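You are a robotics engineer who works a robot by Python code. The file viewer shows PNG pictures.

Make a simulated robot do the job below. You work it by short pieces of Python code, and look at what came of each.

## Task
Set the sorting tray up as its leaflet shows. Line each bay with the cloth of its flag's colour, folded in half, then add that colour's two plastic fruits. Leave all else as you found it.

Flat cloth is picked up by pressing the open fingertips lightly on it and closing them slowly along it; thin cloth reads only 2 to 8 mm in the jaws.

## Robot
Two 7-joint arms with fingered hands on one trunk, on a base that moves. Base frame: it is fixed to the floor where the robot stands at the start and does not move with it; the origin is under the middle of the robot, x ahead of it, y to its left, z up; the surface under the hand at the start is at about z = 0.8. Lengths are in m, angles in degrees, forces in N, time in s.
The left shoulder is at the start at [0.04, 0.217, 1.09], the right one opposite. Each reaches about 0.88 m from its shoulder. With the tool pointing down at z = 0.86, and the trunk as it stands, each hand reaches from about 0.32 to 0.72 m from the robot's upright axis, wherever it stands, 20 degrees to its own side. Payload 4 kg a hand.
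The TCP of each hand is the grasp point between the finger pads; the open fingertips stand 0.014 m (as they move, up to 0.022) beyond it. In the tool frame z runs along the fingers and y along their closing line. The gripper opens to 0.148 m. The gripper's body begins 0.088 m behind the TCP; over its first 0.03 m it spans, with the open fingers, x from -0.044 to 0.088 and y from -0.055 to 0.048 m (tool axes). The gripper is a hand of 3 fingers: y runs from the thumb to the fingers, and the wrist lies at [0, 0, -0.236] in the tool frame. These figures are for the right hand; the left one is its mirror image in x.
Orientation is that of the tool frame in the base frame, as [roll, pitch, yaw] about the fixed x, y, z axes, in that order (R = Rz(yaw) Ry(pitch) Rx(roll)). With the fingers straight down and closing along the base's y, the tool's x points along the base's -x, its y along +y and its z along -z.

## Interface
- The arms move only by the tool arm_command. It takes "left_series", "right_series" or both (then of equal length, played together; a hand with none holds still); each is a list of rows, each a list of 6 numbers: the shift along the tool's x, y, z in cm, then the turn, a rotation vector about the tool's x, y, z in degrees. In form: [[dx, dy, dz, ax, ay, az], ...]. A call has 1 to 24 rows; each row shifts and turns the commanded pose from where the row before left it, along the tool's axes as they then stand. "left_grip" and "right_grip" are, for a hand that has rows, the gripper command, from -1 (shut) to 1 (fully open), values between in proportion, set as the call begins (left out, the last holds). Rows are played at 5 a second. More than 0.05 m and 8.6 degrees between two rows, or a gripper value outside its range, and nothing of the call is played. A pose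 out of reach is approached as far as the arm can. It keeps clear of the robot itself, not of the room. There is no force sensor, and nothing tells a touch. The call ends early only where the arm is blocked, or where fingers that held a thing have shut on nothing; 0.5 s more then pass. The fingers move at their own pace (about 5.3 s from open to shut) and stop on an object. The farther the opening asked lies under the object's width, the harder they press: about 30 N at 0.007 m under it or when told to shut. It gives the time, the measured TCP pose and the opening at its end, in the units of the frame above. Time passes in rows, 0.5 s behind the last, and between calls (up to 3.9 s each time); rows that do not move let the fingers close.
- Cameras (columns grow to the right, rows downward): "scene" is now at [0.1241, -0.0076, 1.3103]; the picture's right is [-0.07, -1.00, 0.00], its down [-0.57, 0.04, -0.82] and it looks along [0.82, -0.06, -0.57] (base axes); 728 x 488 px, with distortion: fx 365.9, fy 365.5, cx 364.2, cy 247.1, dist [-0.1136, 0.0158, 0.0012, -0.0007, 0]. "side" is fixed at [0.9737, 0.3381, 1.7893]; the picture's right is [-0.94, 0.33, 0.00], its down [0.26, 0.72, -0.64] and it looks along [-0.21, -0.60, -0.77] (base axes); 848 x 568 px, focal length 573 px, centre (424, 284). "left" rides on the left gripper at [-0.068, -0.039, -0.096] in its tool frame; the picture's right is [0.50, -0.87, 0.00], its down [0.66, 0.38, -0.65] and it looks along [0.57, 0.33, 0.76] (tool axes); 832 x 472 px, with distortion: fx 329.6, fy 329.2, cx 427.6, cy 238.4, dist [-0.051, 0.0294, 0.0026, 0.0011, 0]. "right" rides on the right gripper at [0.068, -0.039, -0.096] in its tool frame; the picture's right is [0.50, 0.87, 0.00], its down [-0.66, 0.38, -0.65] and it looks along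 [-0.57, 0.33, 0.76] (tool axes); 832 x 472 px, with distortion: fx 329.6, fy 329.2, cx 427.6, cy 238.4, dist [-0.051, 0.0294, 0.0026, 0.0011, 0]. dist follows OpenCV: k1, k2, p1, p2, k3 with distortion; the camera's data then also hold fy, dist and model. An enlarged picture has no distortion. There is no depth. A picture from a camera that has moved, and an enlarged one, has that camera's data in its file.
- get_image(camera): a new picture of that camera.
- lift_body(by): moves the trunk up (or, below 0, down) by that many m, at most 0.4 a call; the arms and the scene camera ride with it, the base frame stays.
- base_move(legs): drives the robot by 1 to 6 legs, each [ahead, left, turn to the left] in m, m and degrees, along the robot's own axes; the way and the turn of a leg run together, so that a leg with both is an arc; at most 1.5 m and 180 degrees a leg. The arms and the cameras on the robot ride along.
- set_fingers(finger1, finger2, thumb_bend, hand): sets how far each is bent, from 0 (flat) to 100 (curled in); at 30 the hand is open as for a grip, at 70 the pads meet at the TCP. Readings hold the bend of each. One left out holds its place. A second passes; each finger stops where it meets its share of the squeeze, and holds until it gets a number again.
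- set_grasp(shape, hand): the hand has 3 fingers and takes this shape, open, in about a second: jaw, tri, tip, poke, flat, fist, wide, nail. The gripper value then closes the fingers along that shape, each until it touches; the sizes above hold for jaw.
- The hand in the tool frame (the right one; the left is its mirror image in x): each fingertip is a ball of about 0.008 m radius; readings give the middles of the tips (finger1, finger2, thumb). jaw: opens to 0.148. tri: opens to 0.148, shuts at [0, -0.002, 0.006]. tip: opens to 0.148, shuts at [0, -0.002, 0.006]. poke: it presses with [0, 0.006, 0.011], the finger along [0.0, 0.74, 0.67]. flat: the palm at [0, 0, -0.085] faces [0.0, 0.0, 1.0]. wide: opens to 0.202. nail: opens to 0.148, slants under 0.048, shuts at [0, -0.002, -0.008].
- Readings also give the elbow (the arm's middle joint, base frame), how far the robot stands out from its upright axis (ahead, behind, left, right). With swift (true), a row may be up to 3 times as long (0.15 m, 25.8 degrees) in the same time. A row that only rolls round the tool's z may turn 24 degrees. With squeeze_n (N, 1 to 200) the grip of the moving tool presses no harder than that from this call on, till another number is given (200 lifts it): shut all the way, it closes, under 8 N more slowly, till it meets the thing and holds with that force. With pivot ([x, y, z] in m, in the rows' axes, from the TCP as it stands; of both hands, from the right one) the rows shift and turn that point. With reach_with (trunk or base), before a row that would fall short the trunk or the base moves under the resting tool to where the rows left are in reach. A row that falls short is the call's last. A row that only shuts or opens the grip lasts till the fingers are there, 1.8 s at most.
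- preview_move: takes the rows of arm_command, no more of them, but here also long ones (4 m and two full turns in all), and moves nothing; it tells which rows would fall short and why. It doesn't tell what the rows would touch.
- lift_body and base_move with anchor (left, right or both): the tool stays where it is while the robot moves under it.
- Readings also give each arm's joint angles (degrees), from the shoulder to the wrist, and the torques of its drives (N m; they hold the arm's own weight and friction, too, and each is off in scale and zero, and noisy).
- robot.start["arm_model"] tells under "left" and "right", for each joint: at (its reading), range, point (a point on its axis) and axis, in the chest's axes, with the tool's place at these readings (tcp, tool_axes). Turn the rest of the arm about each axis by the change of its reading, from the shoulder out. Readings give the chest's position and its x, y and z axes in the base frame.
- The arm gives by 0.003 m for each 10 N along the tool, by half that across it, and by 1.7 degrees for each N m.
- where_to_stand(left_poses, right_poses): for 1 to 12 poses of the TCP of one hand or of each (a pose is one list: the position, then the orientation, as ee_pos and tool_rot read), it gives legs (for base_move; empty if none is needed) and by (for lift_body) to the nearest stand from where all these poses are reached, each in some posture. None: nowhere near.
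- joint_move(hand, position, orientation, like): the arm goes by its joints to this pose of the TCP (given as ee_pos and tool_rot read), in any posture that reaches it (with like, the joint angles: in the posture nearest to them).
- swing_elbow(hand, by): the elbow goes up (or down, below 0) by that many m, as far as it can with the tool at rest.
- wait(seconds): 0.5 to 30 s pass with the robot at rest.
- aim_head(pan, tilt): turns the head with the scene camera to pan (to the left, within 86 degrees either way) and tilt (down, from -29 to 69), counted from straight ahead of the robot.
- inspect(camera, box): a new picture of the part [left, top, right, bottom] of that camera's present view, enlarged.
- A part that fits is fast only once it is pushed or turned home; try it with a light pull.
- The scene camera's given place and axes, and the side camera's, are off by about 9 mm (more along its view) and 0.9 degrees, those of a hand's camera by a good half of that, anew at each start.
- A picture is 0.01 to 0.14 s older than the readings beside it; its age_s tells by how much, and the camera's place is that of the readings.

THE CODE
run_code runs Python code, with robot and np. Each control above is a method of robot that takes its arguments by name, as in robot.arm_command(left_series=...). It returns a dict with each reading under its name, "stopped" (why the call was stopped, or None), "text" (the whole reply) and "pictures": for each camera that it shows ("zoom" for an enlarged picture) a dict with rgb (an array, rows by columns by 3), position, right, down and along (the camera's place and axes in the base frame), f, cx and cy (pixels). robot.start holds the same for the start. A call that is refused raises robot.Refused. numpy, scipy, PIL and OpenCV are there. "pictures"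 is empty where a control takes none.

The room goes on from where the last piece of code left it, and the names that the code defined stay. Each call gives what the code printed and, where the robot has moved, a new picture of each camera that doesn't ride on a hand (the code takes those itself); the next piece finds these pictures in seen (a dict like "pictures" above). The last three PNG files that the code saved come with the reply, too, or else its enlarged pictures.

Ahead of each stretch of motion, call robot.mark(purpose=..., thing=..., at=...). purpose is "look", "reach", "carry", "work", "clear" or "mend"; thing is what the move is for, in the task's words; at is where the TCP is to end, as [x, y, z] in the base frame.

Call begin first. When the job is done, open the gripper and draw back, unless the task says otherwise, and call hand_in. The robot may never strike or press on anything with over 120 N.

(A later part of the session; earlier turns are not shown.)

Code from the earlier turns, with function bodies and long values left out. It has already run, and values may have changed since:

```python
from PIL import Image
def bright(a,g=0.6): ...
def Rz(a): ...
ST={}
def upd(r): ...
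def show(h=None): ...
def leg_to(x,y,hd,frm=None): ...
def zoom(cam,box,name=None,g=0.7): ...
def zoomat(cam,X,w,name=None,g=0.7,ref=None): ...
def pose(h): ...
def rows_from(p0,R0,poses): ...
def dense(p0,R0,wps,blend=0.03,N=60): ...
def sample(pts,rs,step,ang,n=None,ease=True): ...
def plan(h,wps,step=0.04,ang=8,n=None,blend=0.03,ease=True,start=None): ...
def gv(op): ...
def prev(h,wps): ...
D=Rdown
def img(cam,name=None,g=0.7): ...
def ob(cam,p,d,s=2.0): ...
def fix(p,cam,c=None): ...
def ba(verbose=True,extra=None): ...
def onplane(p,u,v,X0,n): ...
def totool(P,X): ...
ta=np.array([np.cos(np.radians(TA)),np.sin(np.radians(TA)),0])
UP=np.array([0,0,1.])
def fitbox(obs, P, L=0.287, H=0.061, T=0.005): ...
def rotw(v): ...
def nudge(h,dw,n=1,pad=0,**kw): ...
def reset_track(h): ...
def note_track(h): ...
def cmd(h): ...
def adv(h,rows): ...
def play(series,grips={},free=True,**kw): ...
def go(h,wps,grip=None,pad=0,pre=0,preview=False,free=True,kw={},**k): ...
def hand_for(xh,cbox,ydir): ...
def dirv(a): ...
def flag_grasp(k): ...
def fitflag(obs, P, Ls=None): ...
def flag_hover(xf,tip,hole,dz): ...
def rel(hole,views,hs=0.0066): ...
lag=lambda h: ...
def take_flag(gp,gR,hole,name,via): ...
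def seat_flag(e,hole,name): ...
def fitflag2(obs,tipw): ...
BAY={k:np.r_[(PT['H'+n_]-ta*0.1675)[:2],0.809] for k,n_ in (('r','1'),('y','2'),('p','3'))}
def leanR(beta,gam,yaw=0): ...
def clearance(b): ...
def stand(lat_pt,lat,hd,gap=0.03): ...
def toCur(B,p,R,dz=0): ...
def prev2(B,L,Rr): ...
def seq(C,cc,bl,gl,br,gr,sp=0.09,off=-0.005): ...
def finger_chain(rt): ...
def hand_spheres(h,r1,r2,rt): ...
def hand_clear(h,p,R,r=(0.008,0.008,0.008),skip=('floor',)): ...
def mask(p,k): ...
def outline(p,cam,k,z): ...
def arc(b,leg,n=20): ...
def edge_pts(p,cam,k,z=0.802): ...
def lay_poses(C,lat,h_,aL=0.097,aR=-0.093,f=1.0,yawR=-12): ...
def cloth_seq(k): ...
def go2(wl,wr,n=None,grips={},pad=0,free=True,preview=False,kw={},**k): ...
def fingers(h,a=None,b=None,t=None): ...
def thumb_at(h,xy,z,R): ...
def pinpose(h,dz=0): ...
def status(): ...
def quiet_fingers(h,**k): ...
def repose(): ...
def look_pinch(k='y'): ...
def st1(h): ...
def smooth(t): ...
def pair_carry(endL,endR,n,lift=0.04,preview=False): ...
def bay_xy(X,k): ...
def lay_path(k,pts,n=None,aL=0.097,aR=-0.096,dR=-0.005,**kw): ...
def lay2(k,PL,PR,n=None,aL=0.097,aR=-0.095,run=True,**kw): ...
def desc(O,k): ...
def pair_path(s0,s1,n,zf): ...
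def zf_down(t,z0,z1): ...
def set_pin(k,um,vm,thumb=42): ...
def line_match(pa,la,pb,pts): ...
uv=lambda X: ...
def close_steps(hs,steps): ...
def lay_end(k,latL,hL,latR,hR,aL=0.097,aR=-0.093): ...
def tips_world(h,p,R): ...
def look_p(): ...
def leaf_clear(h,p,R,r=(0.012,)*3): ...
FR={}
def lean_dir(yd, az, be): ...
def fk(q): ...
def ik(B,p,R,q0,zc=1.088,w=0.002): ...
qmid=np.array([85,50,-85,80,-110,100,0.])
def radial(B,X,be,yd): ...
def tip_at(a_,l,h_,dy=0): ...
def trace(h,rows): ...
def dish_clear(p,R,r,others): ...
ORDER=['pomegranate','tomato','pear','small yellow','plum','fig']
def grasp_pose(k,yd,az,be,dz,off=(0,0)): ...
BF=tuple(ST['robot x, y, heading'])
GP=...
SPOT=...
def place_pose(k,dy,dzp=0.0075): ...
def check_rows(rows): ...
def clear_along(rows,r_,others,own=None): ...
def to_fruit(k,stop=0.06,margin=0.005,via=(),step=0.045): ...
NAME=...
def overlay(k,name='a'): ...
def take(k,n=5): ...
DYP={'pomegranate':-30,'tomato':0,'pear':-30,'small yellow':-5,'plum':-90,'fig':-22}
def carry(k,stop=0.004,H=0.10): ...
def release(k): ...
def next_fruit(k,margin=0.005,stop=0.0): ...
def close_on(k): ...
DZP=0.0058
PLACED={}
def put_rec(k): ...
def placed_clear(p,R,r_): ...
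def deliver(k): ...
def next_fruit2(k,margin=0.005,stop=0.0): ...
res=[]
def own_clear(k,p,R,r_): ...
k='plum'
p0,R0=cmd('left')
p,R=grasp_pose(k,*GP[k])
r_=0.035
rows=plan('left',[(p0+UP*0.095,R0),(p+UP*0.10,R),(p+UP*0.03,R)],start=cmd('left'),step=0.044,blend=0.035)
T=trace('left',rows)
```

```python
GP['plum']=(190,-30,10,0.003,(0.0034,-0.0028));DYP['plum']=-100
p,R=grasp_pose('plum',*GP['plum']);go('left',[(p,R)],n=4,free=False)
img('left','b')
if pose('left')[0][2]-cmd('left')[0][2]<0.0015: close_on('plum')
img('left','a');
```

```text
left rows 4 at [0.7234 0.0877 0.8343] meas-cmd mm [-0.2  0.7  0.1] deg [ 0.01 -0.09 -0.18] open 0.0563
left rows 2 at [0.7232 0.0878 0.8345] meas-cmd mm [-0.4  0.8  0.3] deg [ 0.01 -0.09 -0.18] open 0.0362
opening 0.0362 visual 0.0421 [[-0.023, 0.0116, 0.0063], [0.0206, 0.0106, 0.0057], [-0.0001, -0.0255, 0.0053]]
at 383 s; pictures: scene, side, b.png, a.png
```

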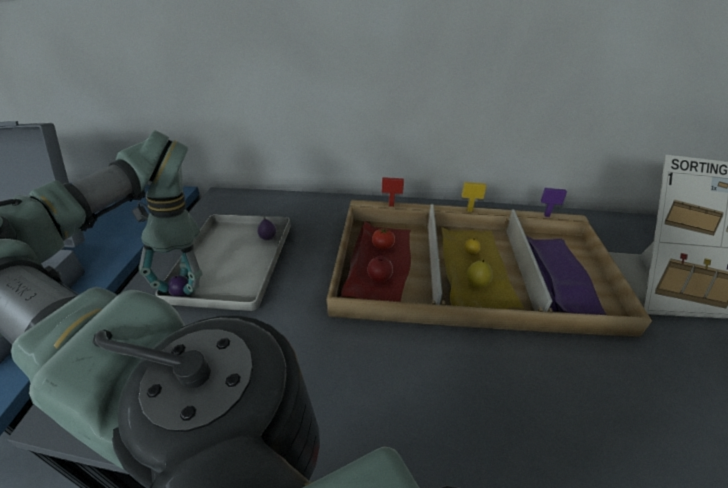

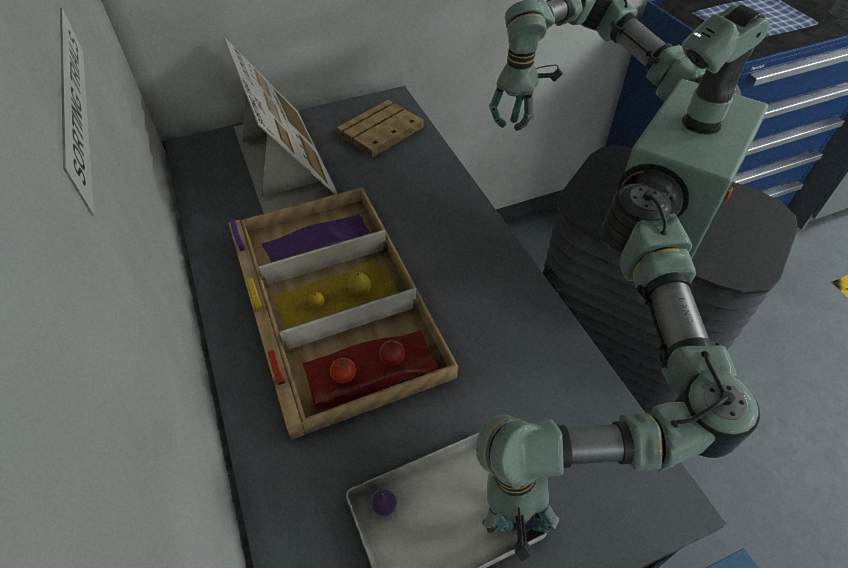

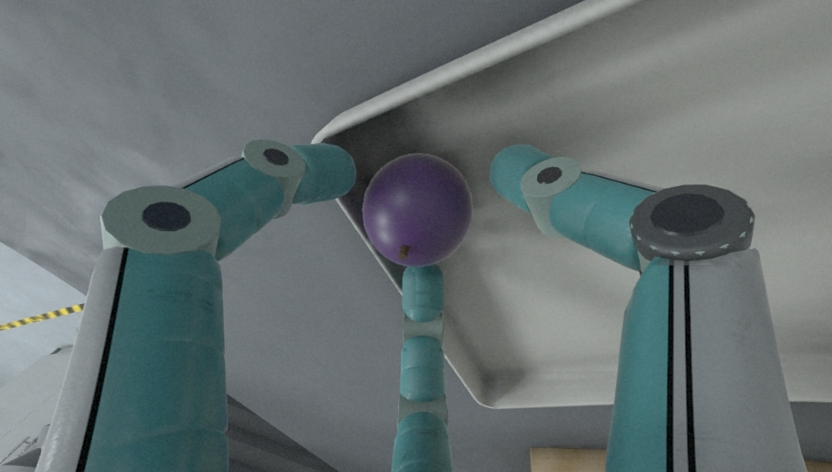

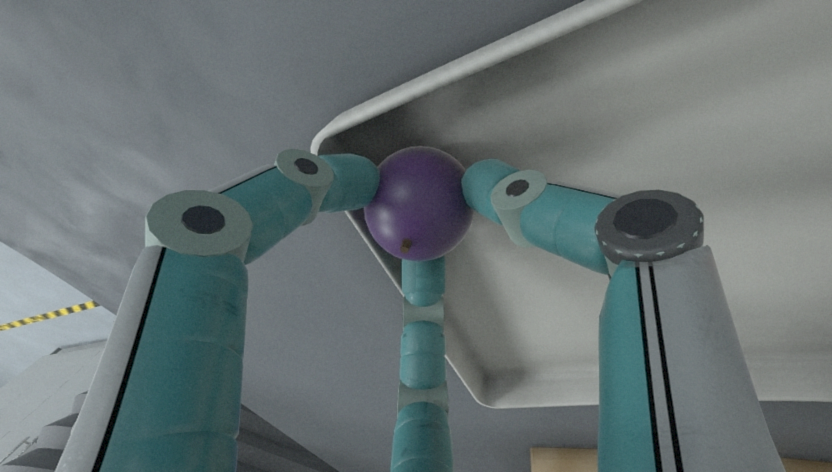

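```python
SPOT['plum']=('p',-0.060,0.003)
deliver('plum');img('left','a');
```

```text
to placed fruit 139 ('right', 24, 13)
25 (('right', 27), ('wall0', np.float64(18.4))) fruit 35
left rows 25 at [ 0.835  -0.6645  0.8407] meas-cmd mm [-0.3  0.7  0.7] deg [ 0.21  0.01 -0.05] open 0.0357
[[-0.0213, 0.0131, 0.0048], [0.0207, 0.012, 0.0061], [0.0001, -0.0243, 0.005]]
left rows 2 at [ 0.8348 -0.6647  0.8405] meas-cmd mm [-0.4  0.5  0.4] deg [ 0.21  0.   -0.03] open 0.0531
at 391 s; pictures: scene, side, b.png, a.png
```

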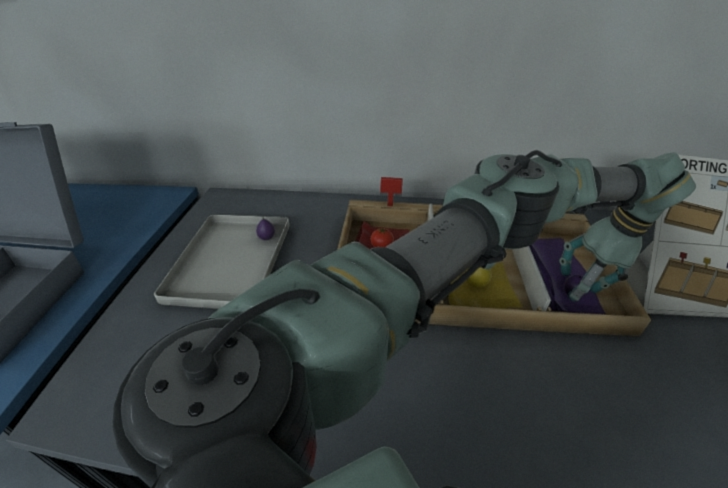

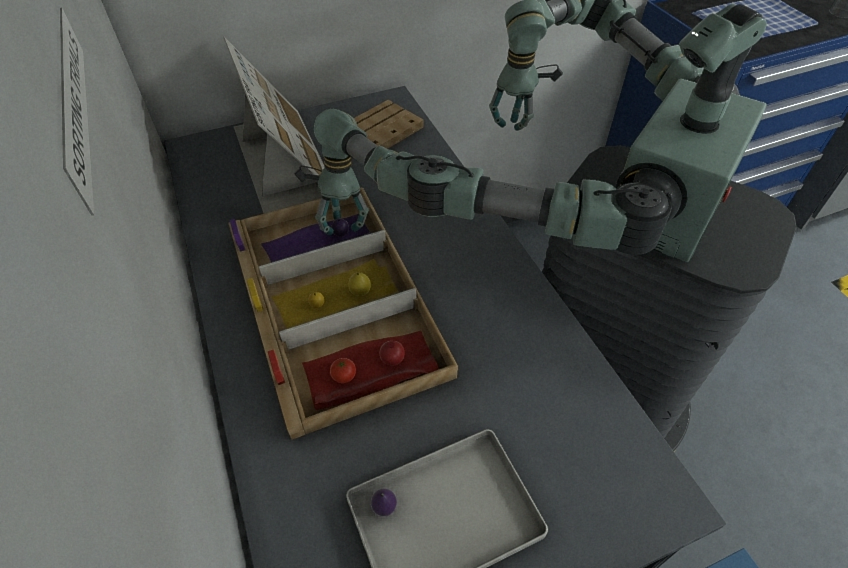

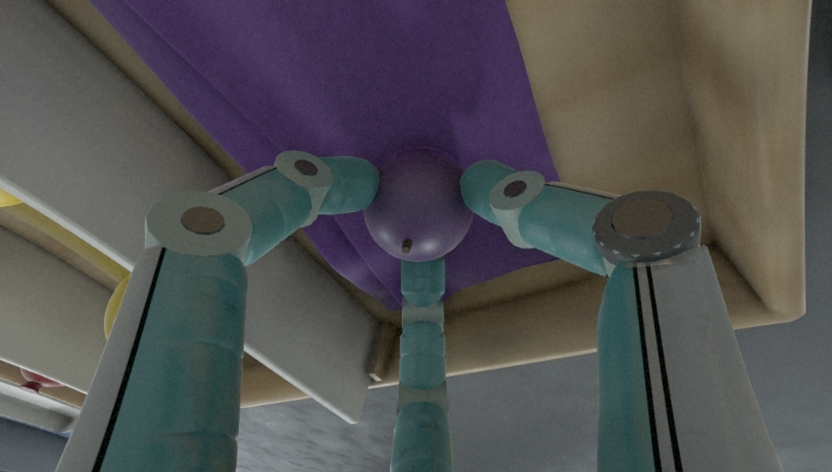

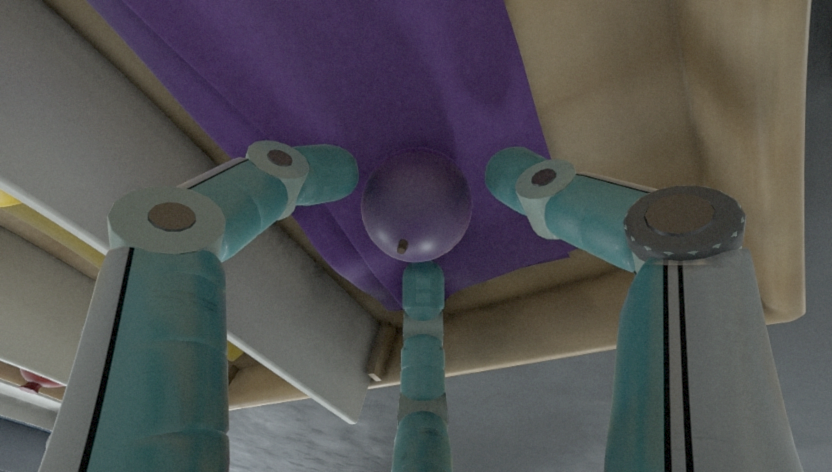

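```python
k='fig'
for a_,l,dy in ((0.034,0.003,-22),(0.040,0.002,-22),(0.040,0.0,-15)):
    SPOT['fig']=('p',a_,l);pp,Rp=place_pose(k,dy,DZP);print(a_,dy,hand_clear('left',pp,Rp,(0.0347,)*3),placed_clear(pp,Rp,0.0347),leaf_clear('left',pp,Rp,(0.0347,)*3),[(lambda s:(s[0][[1,3,6]].round(0),round(s[1],4)))(ik(BF,pp+UP*dz,Rp,qmid)) for dz in (0,0.09)])
p0,R0=cmd('left');p,R=grasp_pose(k,*GP[k]);r_=FR[k]['r']+0.013
rows=plan('left',[(p0+UP*0.098,R0),(p+UP*0.10,R),(p,R)],start=cmd('left'),step=0.047,blend=0.035);T=trace('left',rows)
print(len(rows),max(np.linalg.norm(x[:3]) for x in rows),clear_along(rows,r_,[]),'own',min(dish_clear(*x,(r_,)*3,[k])[1] if dish_clear(*x,(r_,)*3,[k])[0]==k else 99 for x in T),min(leaf_clear('left',*x,(r_,)*3) for x in T))
if len(rows)<=24 and check_rows(rows):
    robot.mark(purpose='reach',thing=NAME[k],at=[float(x) for x in p])
    play({'left':rows},{'left':gv(2*(r_-0.008))},free=False)
    if pose('left')[0][2]-cmd('left')[0][2]<0.002: close_on(k)
img('left','a');zoomat('side',BAY['y'],330,'c',g=0.5);
```

```text
0.034 -22 ('d2', 15, 6) 10 114 [(array([ 27.,  22., -36.]), np.float64(0.0)), (array([ 24.,  14., -44.]), np.float64(0.0))]
0.04 -22 ('d2', 16, 6) 15 115 [(array([ 23.,  11., -42.]), np.float64(0.0011)), (array([ 23.,  11., -46.]), np.float64(0.0021))]
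0.04 -15 ('d2', 16, 6) 15 110 [(array([ 22.,  11., -34.]), np.float64(0.0007)), (array([ 22.,  11., -38.]), np.float64(0.0017))]
19 4.6453169469748365 (('right', 34), ('wall2', np.float64(11.4))) own 4.1 44
left rows 19 at [ 0.9254 -0.006   0.8273] meas-cmd mm [ 0.2  0.6 -0.3] deg [-0.11  0.2  -0.2 ] open 0.0542
left rows 2 at [ 0.9255 -0.0062  0.8273] meas-cmd mm [ 0.3  0.4 -0.3] deg [-0.11  0.2  -0.2 ] open 0.0402
opening 0.0402 visual 0.0433 [[-0.022, 0.0123, 0.005], [0.0235, 0.0132, 0.005], [0.0, -0.0279, 0.005]]
at 398 s; pictures: scene, side, a.png, c.png
```

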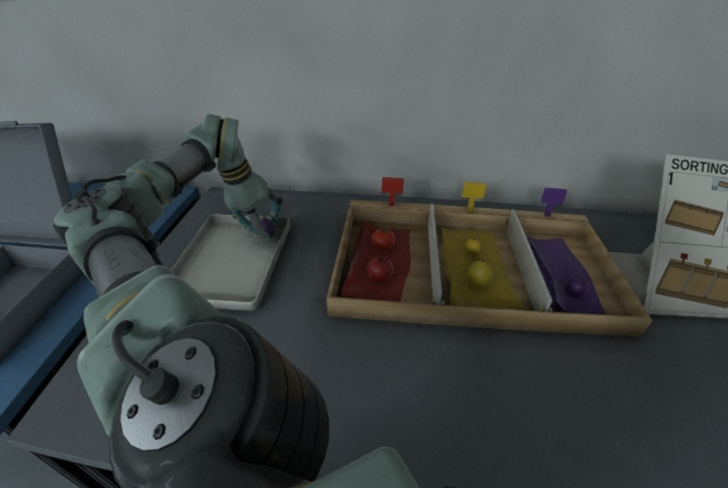

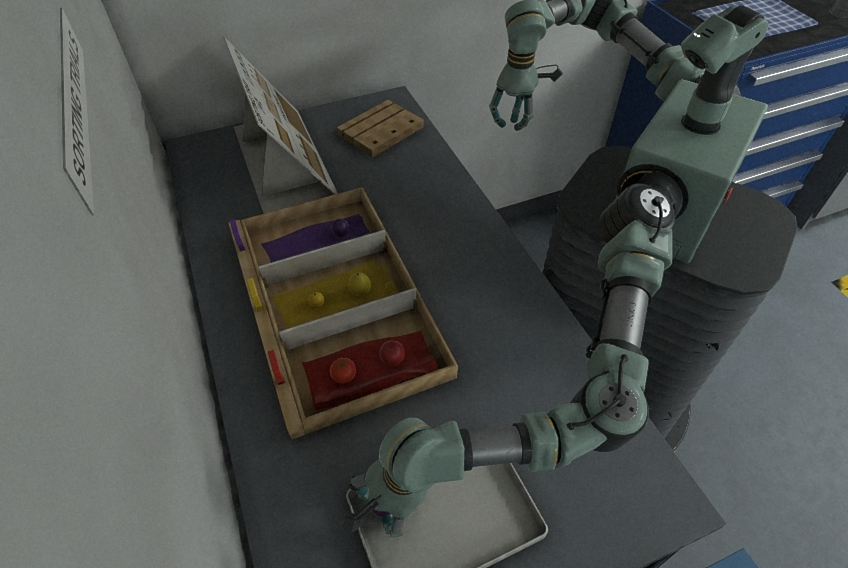

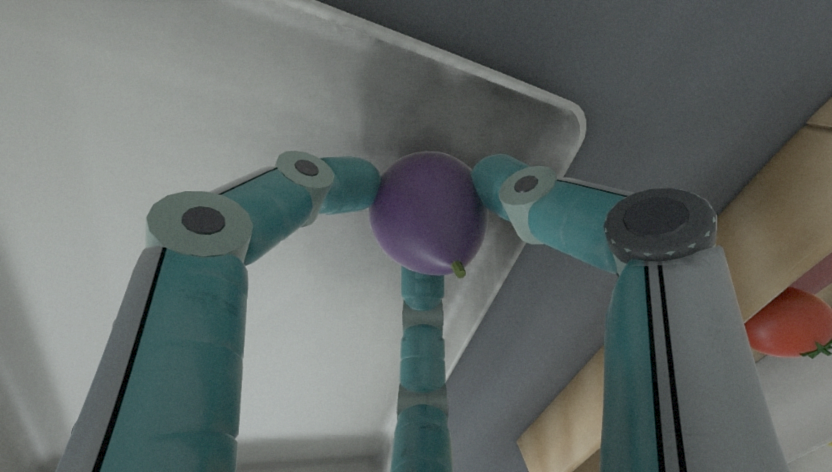

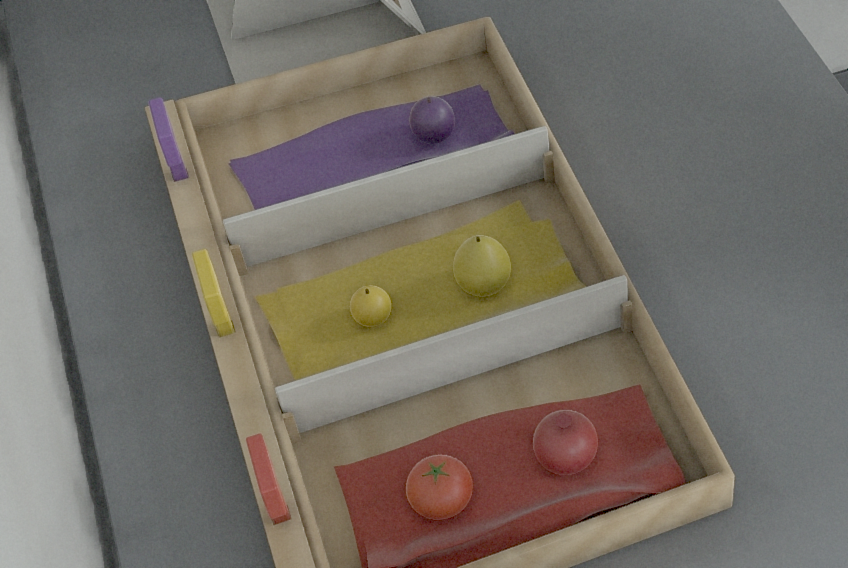

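```python
SPOT['fig']=('p',0.033,0.002);DYP['fig']=-22
deliver('fig');img('left','a');
```

```text
to placed fruit 9 ('d2', 16, 6)
22 (('d2', 19), ('wall2', np.float64(24.5))) fruit 32
left rows 22 at [ 0.9299 -0.6551  0.8341] meas-cmd mm [-1.3  0.6  0.7] deg [-0.05  0.08  0.1 ] open 0.0402
[[-0.022, 0.0123, 0.005], [0.0235, 0.0132, 0.005], [0.0, -0.0279, 0.005]]
left rows 2 at [ 0.9299 -0.655   0.8342] meas-cmd mm [-1.2  0.7  0.7] deg [-0.04  0.08  0.11] open 0.0533
at 405 s; pictures: scene, side, b.png, a.png
```

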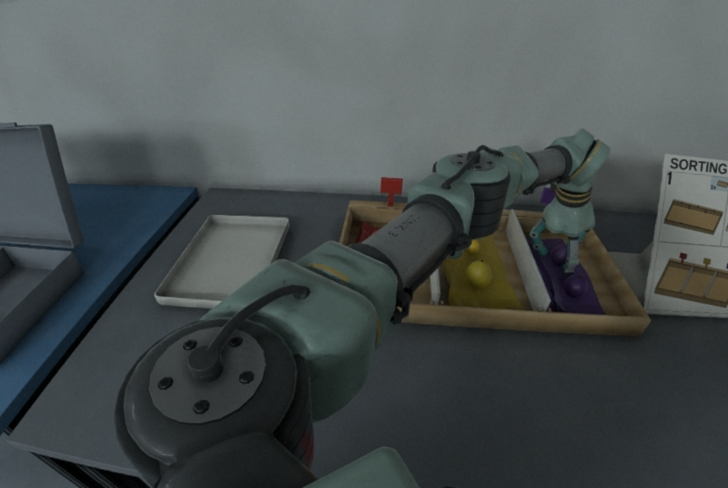

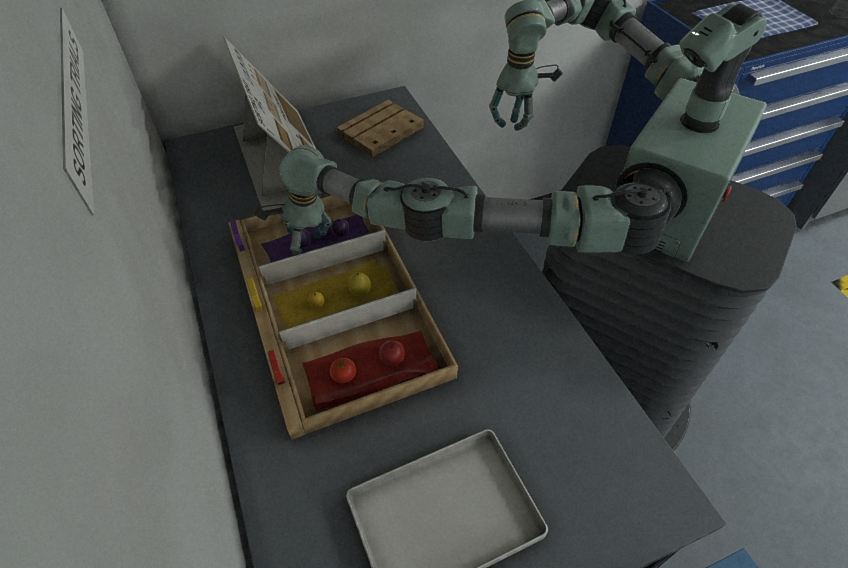

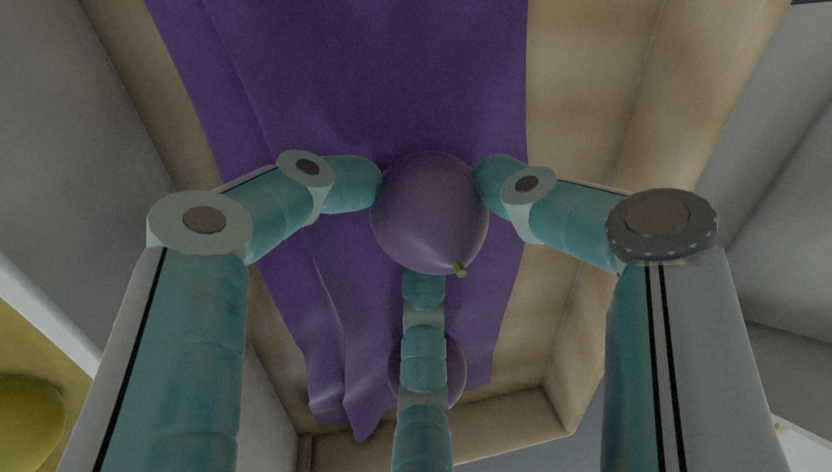

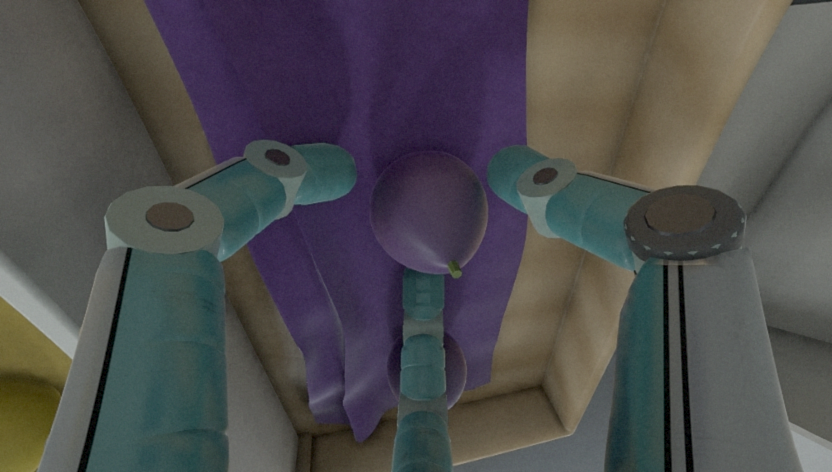

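```python
p0,R0=cmd('left');home=np.array([0.60,-0.56,1.0]);Rh=D(110)
robot.mark(purpose='clear',thing='sorting tray',at=[float(x) for x in home])
up=plan('left',[(p0+UP*0.07,R0)],start=cmd('left'),n=4)
rows=plan('left',[(p0+UP*0.115-ta*0.02,R0),(home,Rh)],start=trace('left',up)[-1],n=16,blend=0.04)
if check_rows(up+rows):
    play({'left':up})
    print([hand_clear('left',*x,(min(0.082,0.035+0.0028*(i+2)),)*3)[1] for i,x in enumerate(trace('left',rows))])
    play({'left':rows,'right':[[0.]*6]*len(rows)},{'left':1,'right':1})
show()
zoomat('side',BAY['y']+ta*0.02,380,'a',g=0.5);zoom('scene',[310,160,670,400],'b',g=0.5);zoomat('side',BAY['p'],170,'c',g=0.5);
```

```text
left rows 4 at [ 0.9303 -0.6545  0.9045] meas-cmd mm [-0.8  1.2  1. ] deg [-0.04  0.08  0.11] open 0.0533
[53, 66, 73, 74, 74, 77, 80, 85, 90, 96, 104, 113, 127, 142, 154, 160]
left rows 16 at [ 0.5992 -0.5593  0.9997] meas-cmd mm [-0.7  0.6 -0.4] deg [0.08 0.13 0.1 ] open 0.1477
right rows 16 at [ 0.3768 -0.7261  0.9796] meas-cmd mm [-0.4 -1.4 -0.4] deg [ 0.07 -0.07 -0.1 ] open 0.148
t 410.5
robot x, y, heading [0.1785, -0.3357, -52.9]
chest position [0.1848, -0.3375, 1.0913]
left_ee_pos [0.5992, -0.5593, 0.9997]
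left_tool_rot [179.9, -0.1, -159.9]
left_opening 0.1477
left_joint angles [108.7, 43.4, -87.2, 112.5, -114.0, 122.8, 11.5]
left_elbow [0.724, -0.313, 1.185]
right_ee_pos [0.3768, -0.7261, 0.9796]
right_tool_rot [179.9, 0.1, 136.8]
right_opening 0.148
right_joint angles [102.8, 26.3, -82.9, 109.4, -116.6, 121.0, 123.5]
right_elbow [0.124, -0.842, 1.171]
at 411 s; pictures: scene, side, a.png, b.png, c.png
```

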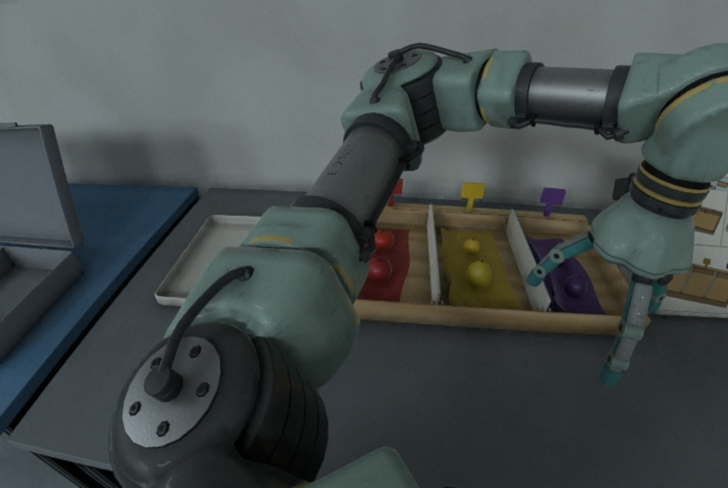

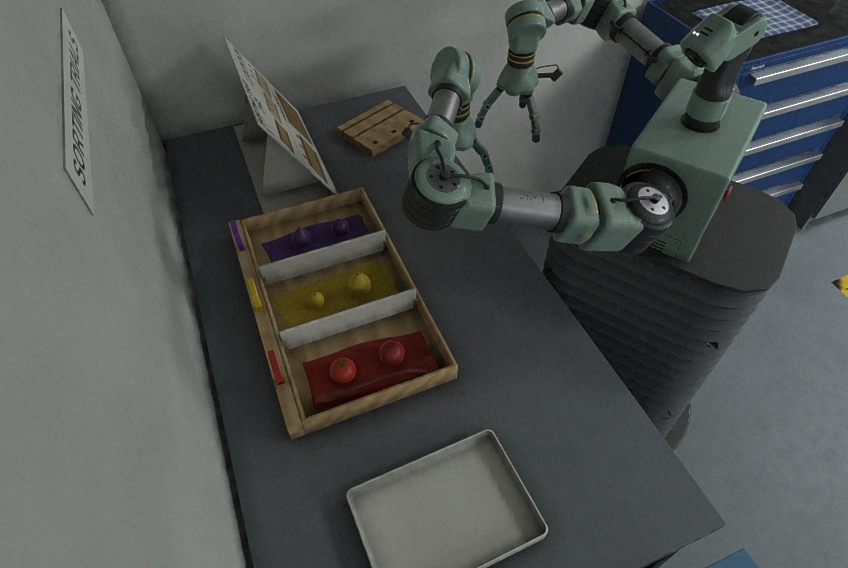

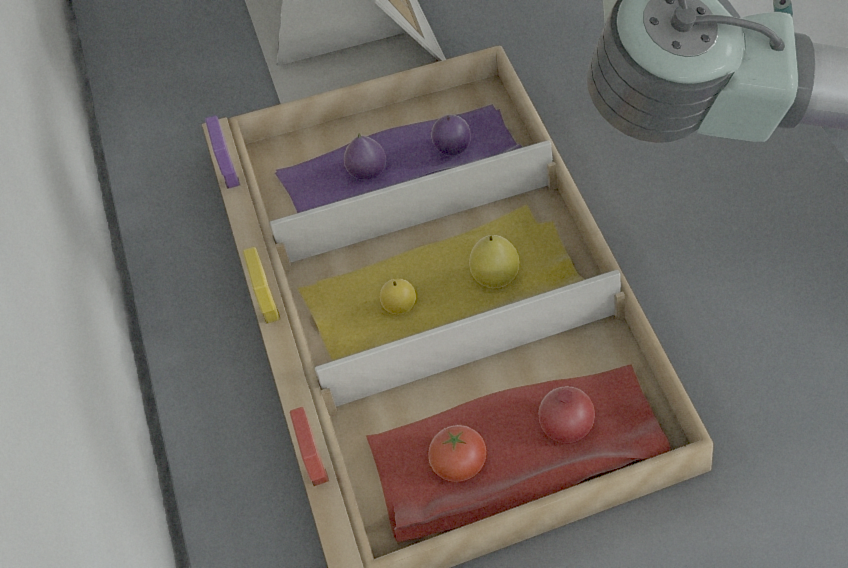

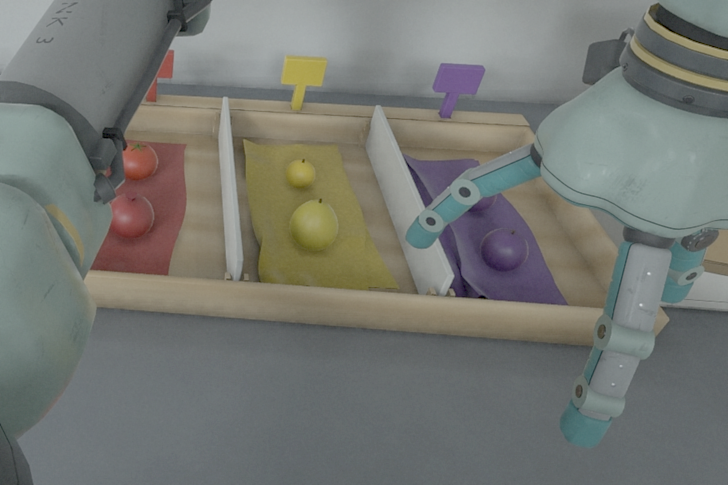

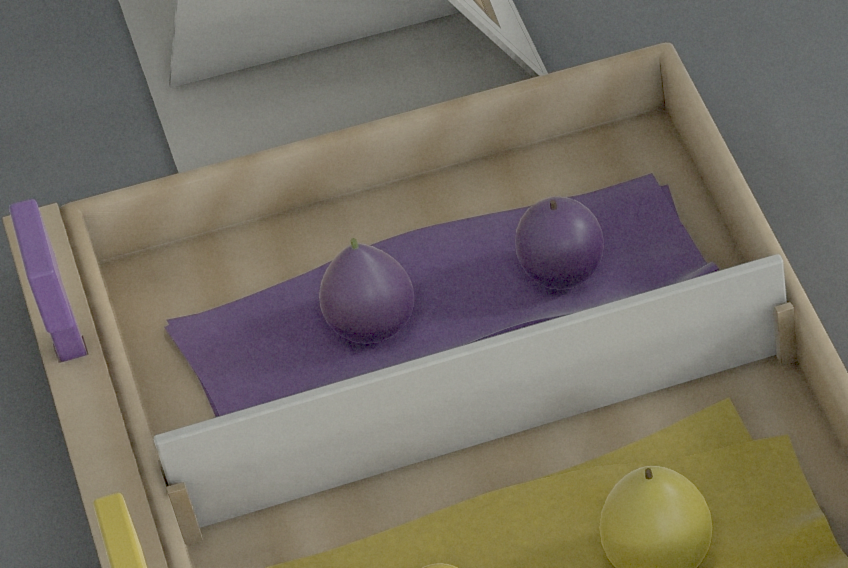

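```python
ims=[]
for i in range(4):
    row=[np.array(Image.fromarray(bright(zoomat('side',PLACED[k]['c'],48)['rgb'],0.55)).resize((212,142))) for k in ORDER]
    ims.append(np.hstack(row))
    if i<3: upd(robot.wait(seconds=0.7))
Image.fromarray(np.vstack(ims)).save('a.png')
```

```text
at 413 s; pictures: scene, side, a.png
```

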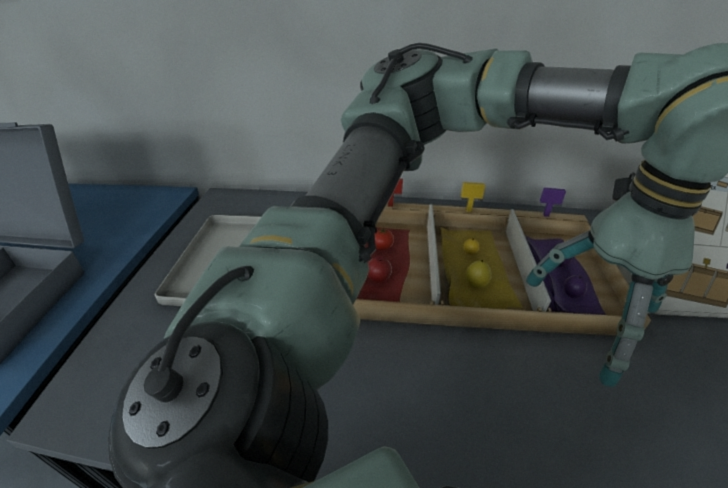

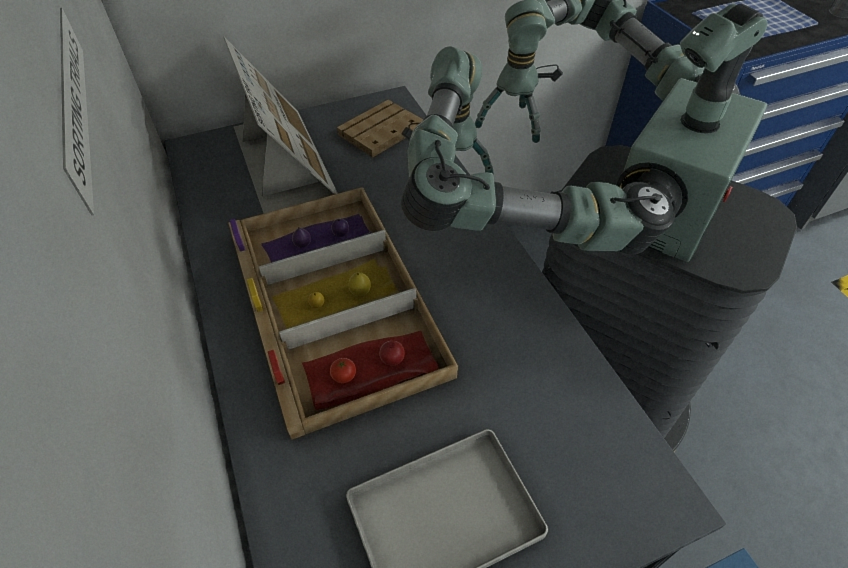

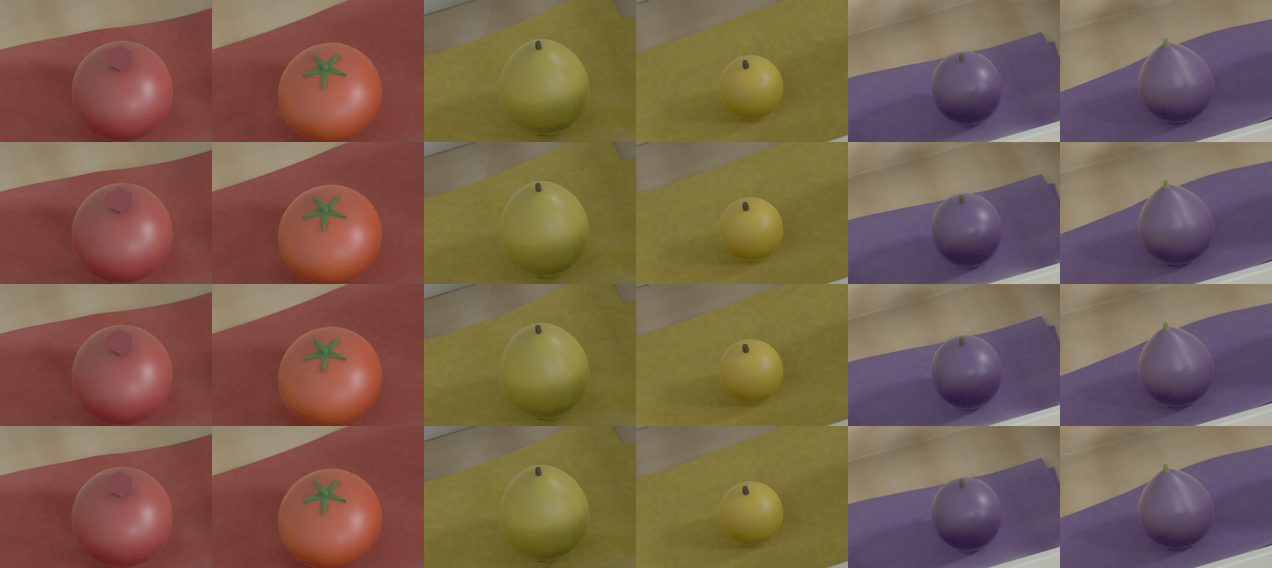

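Request:
hand_in()

```text
Handed in.
```

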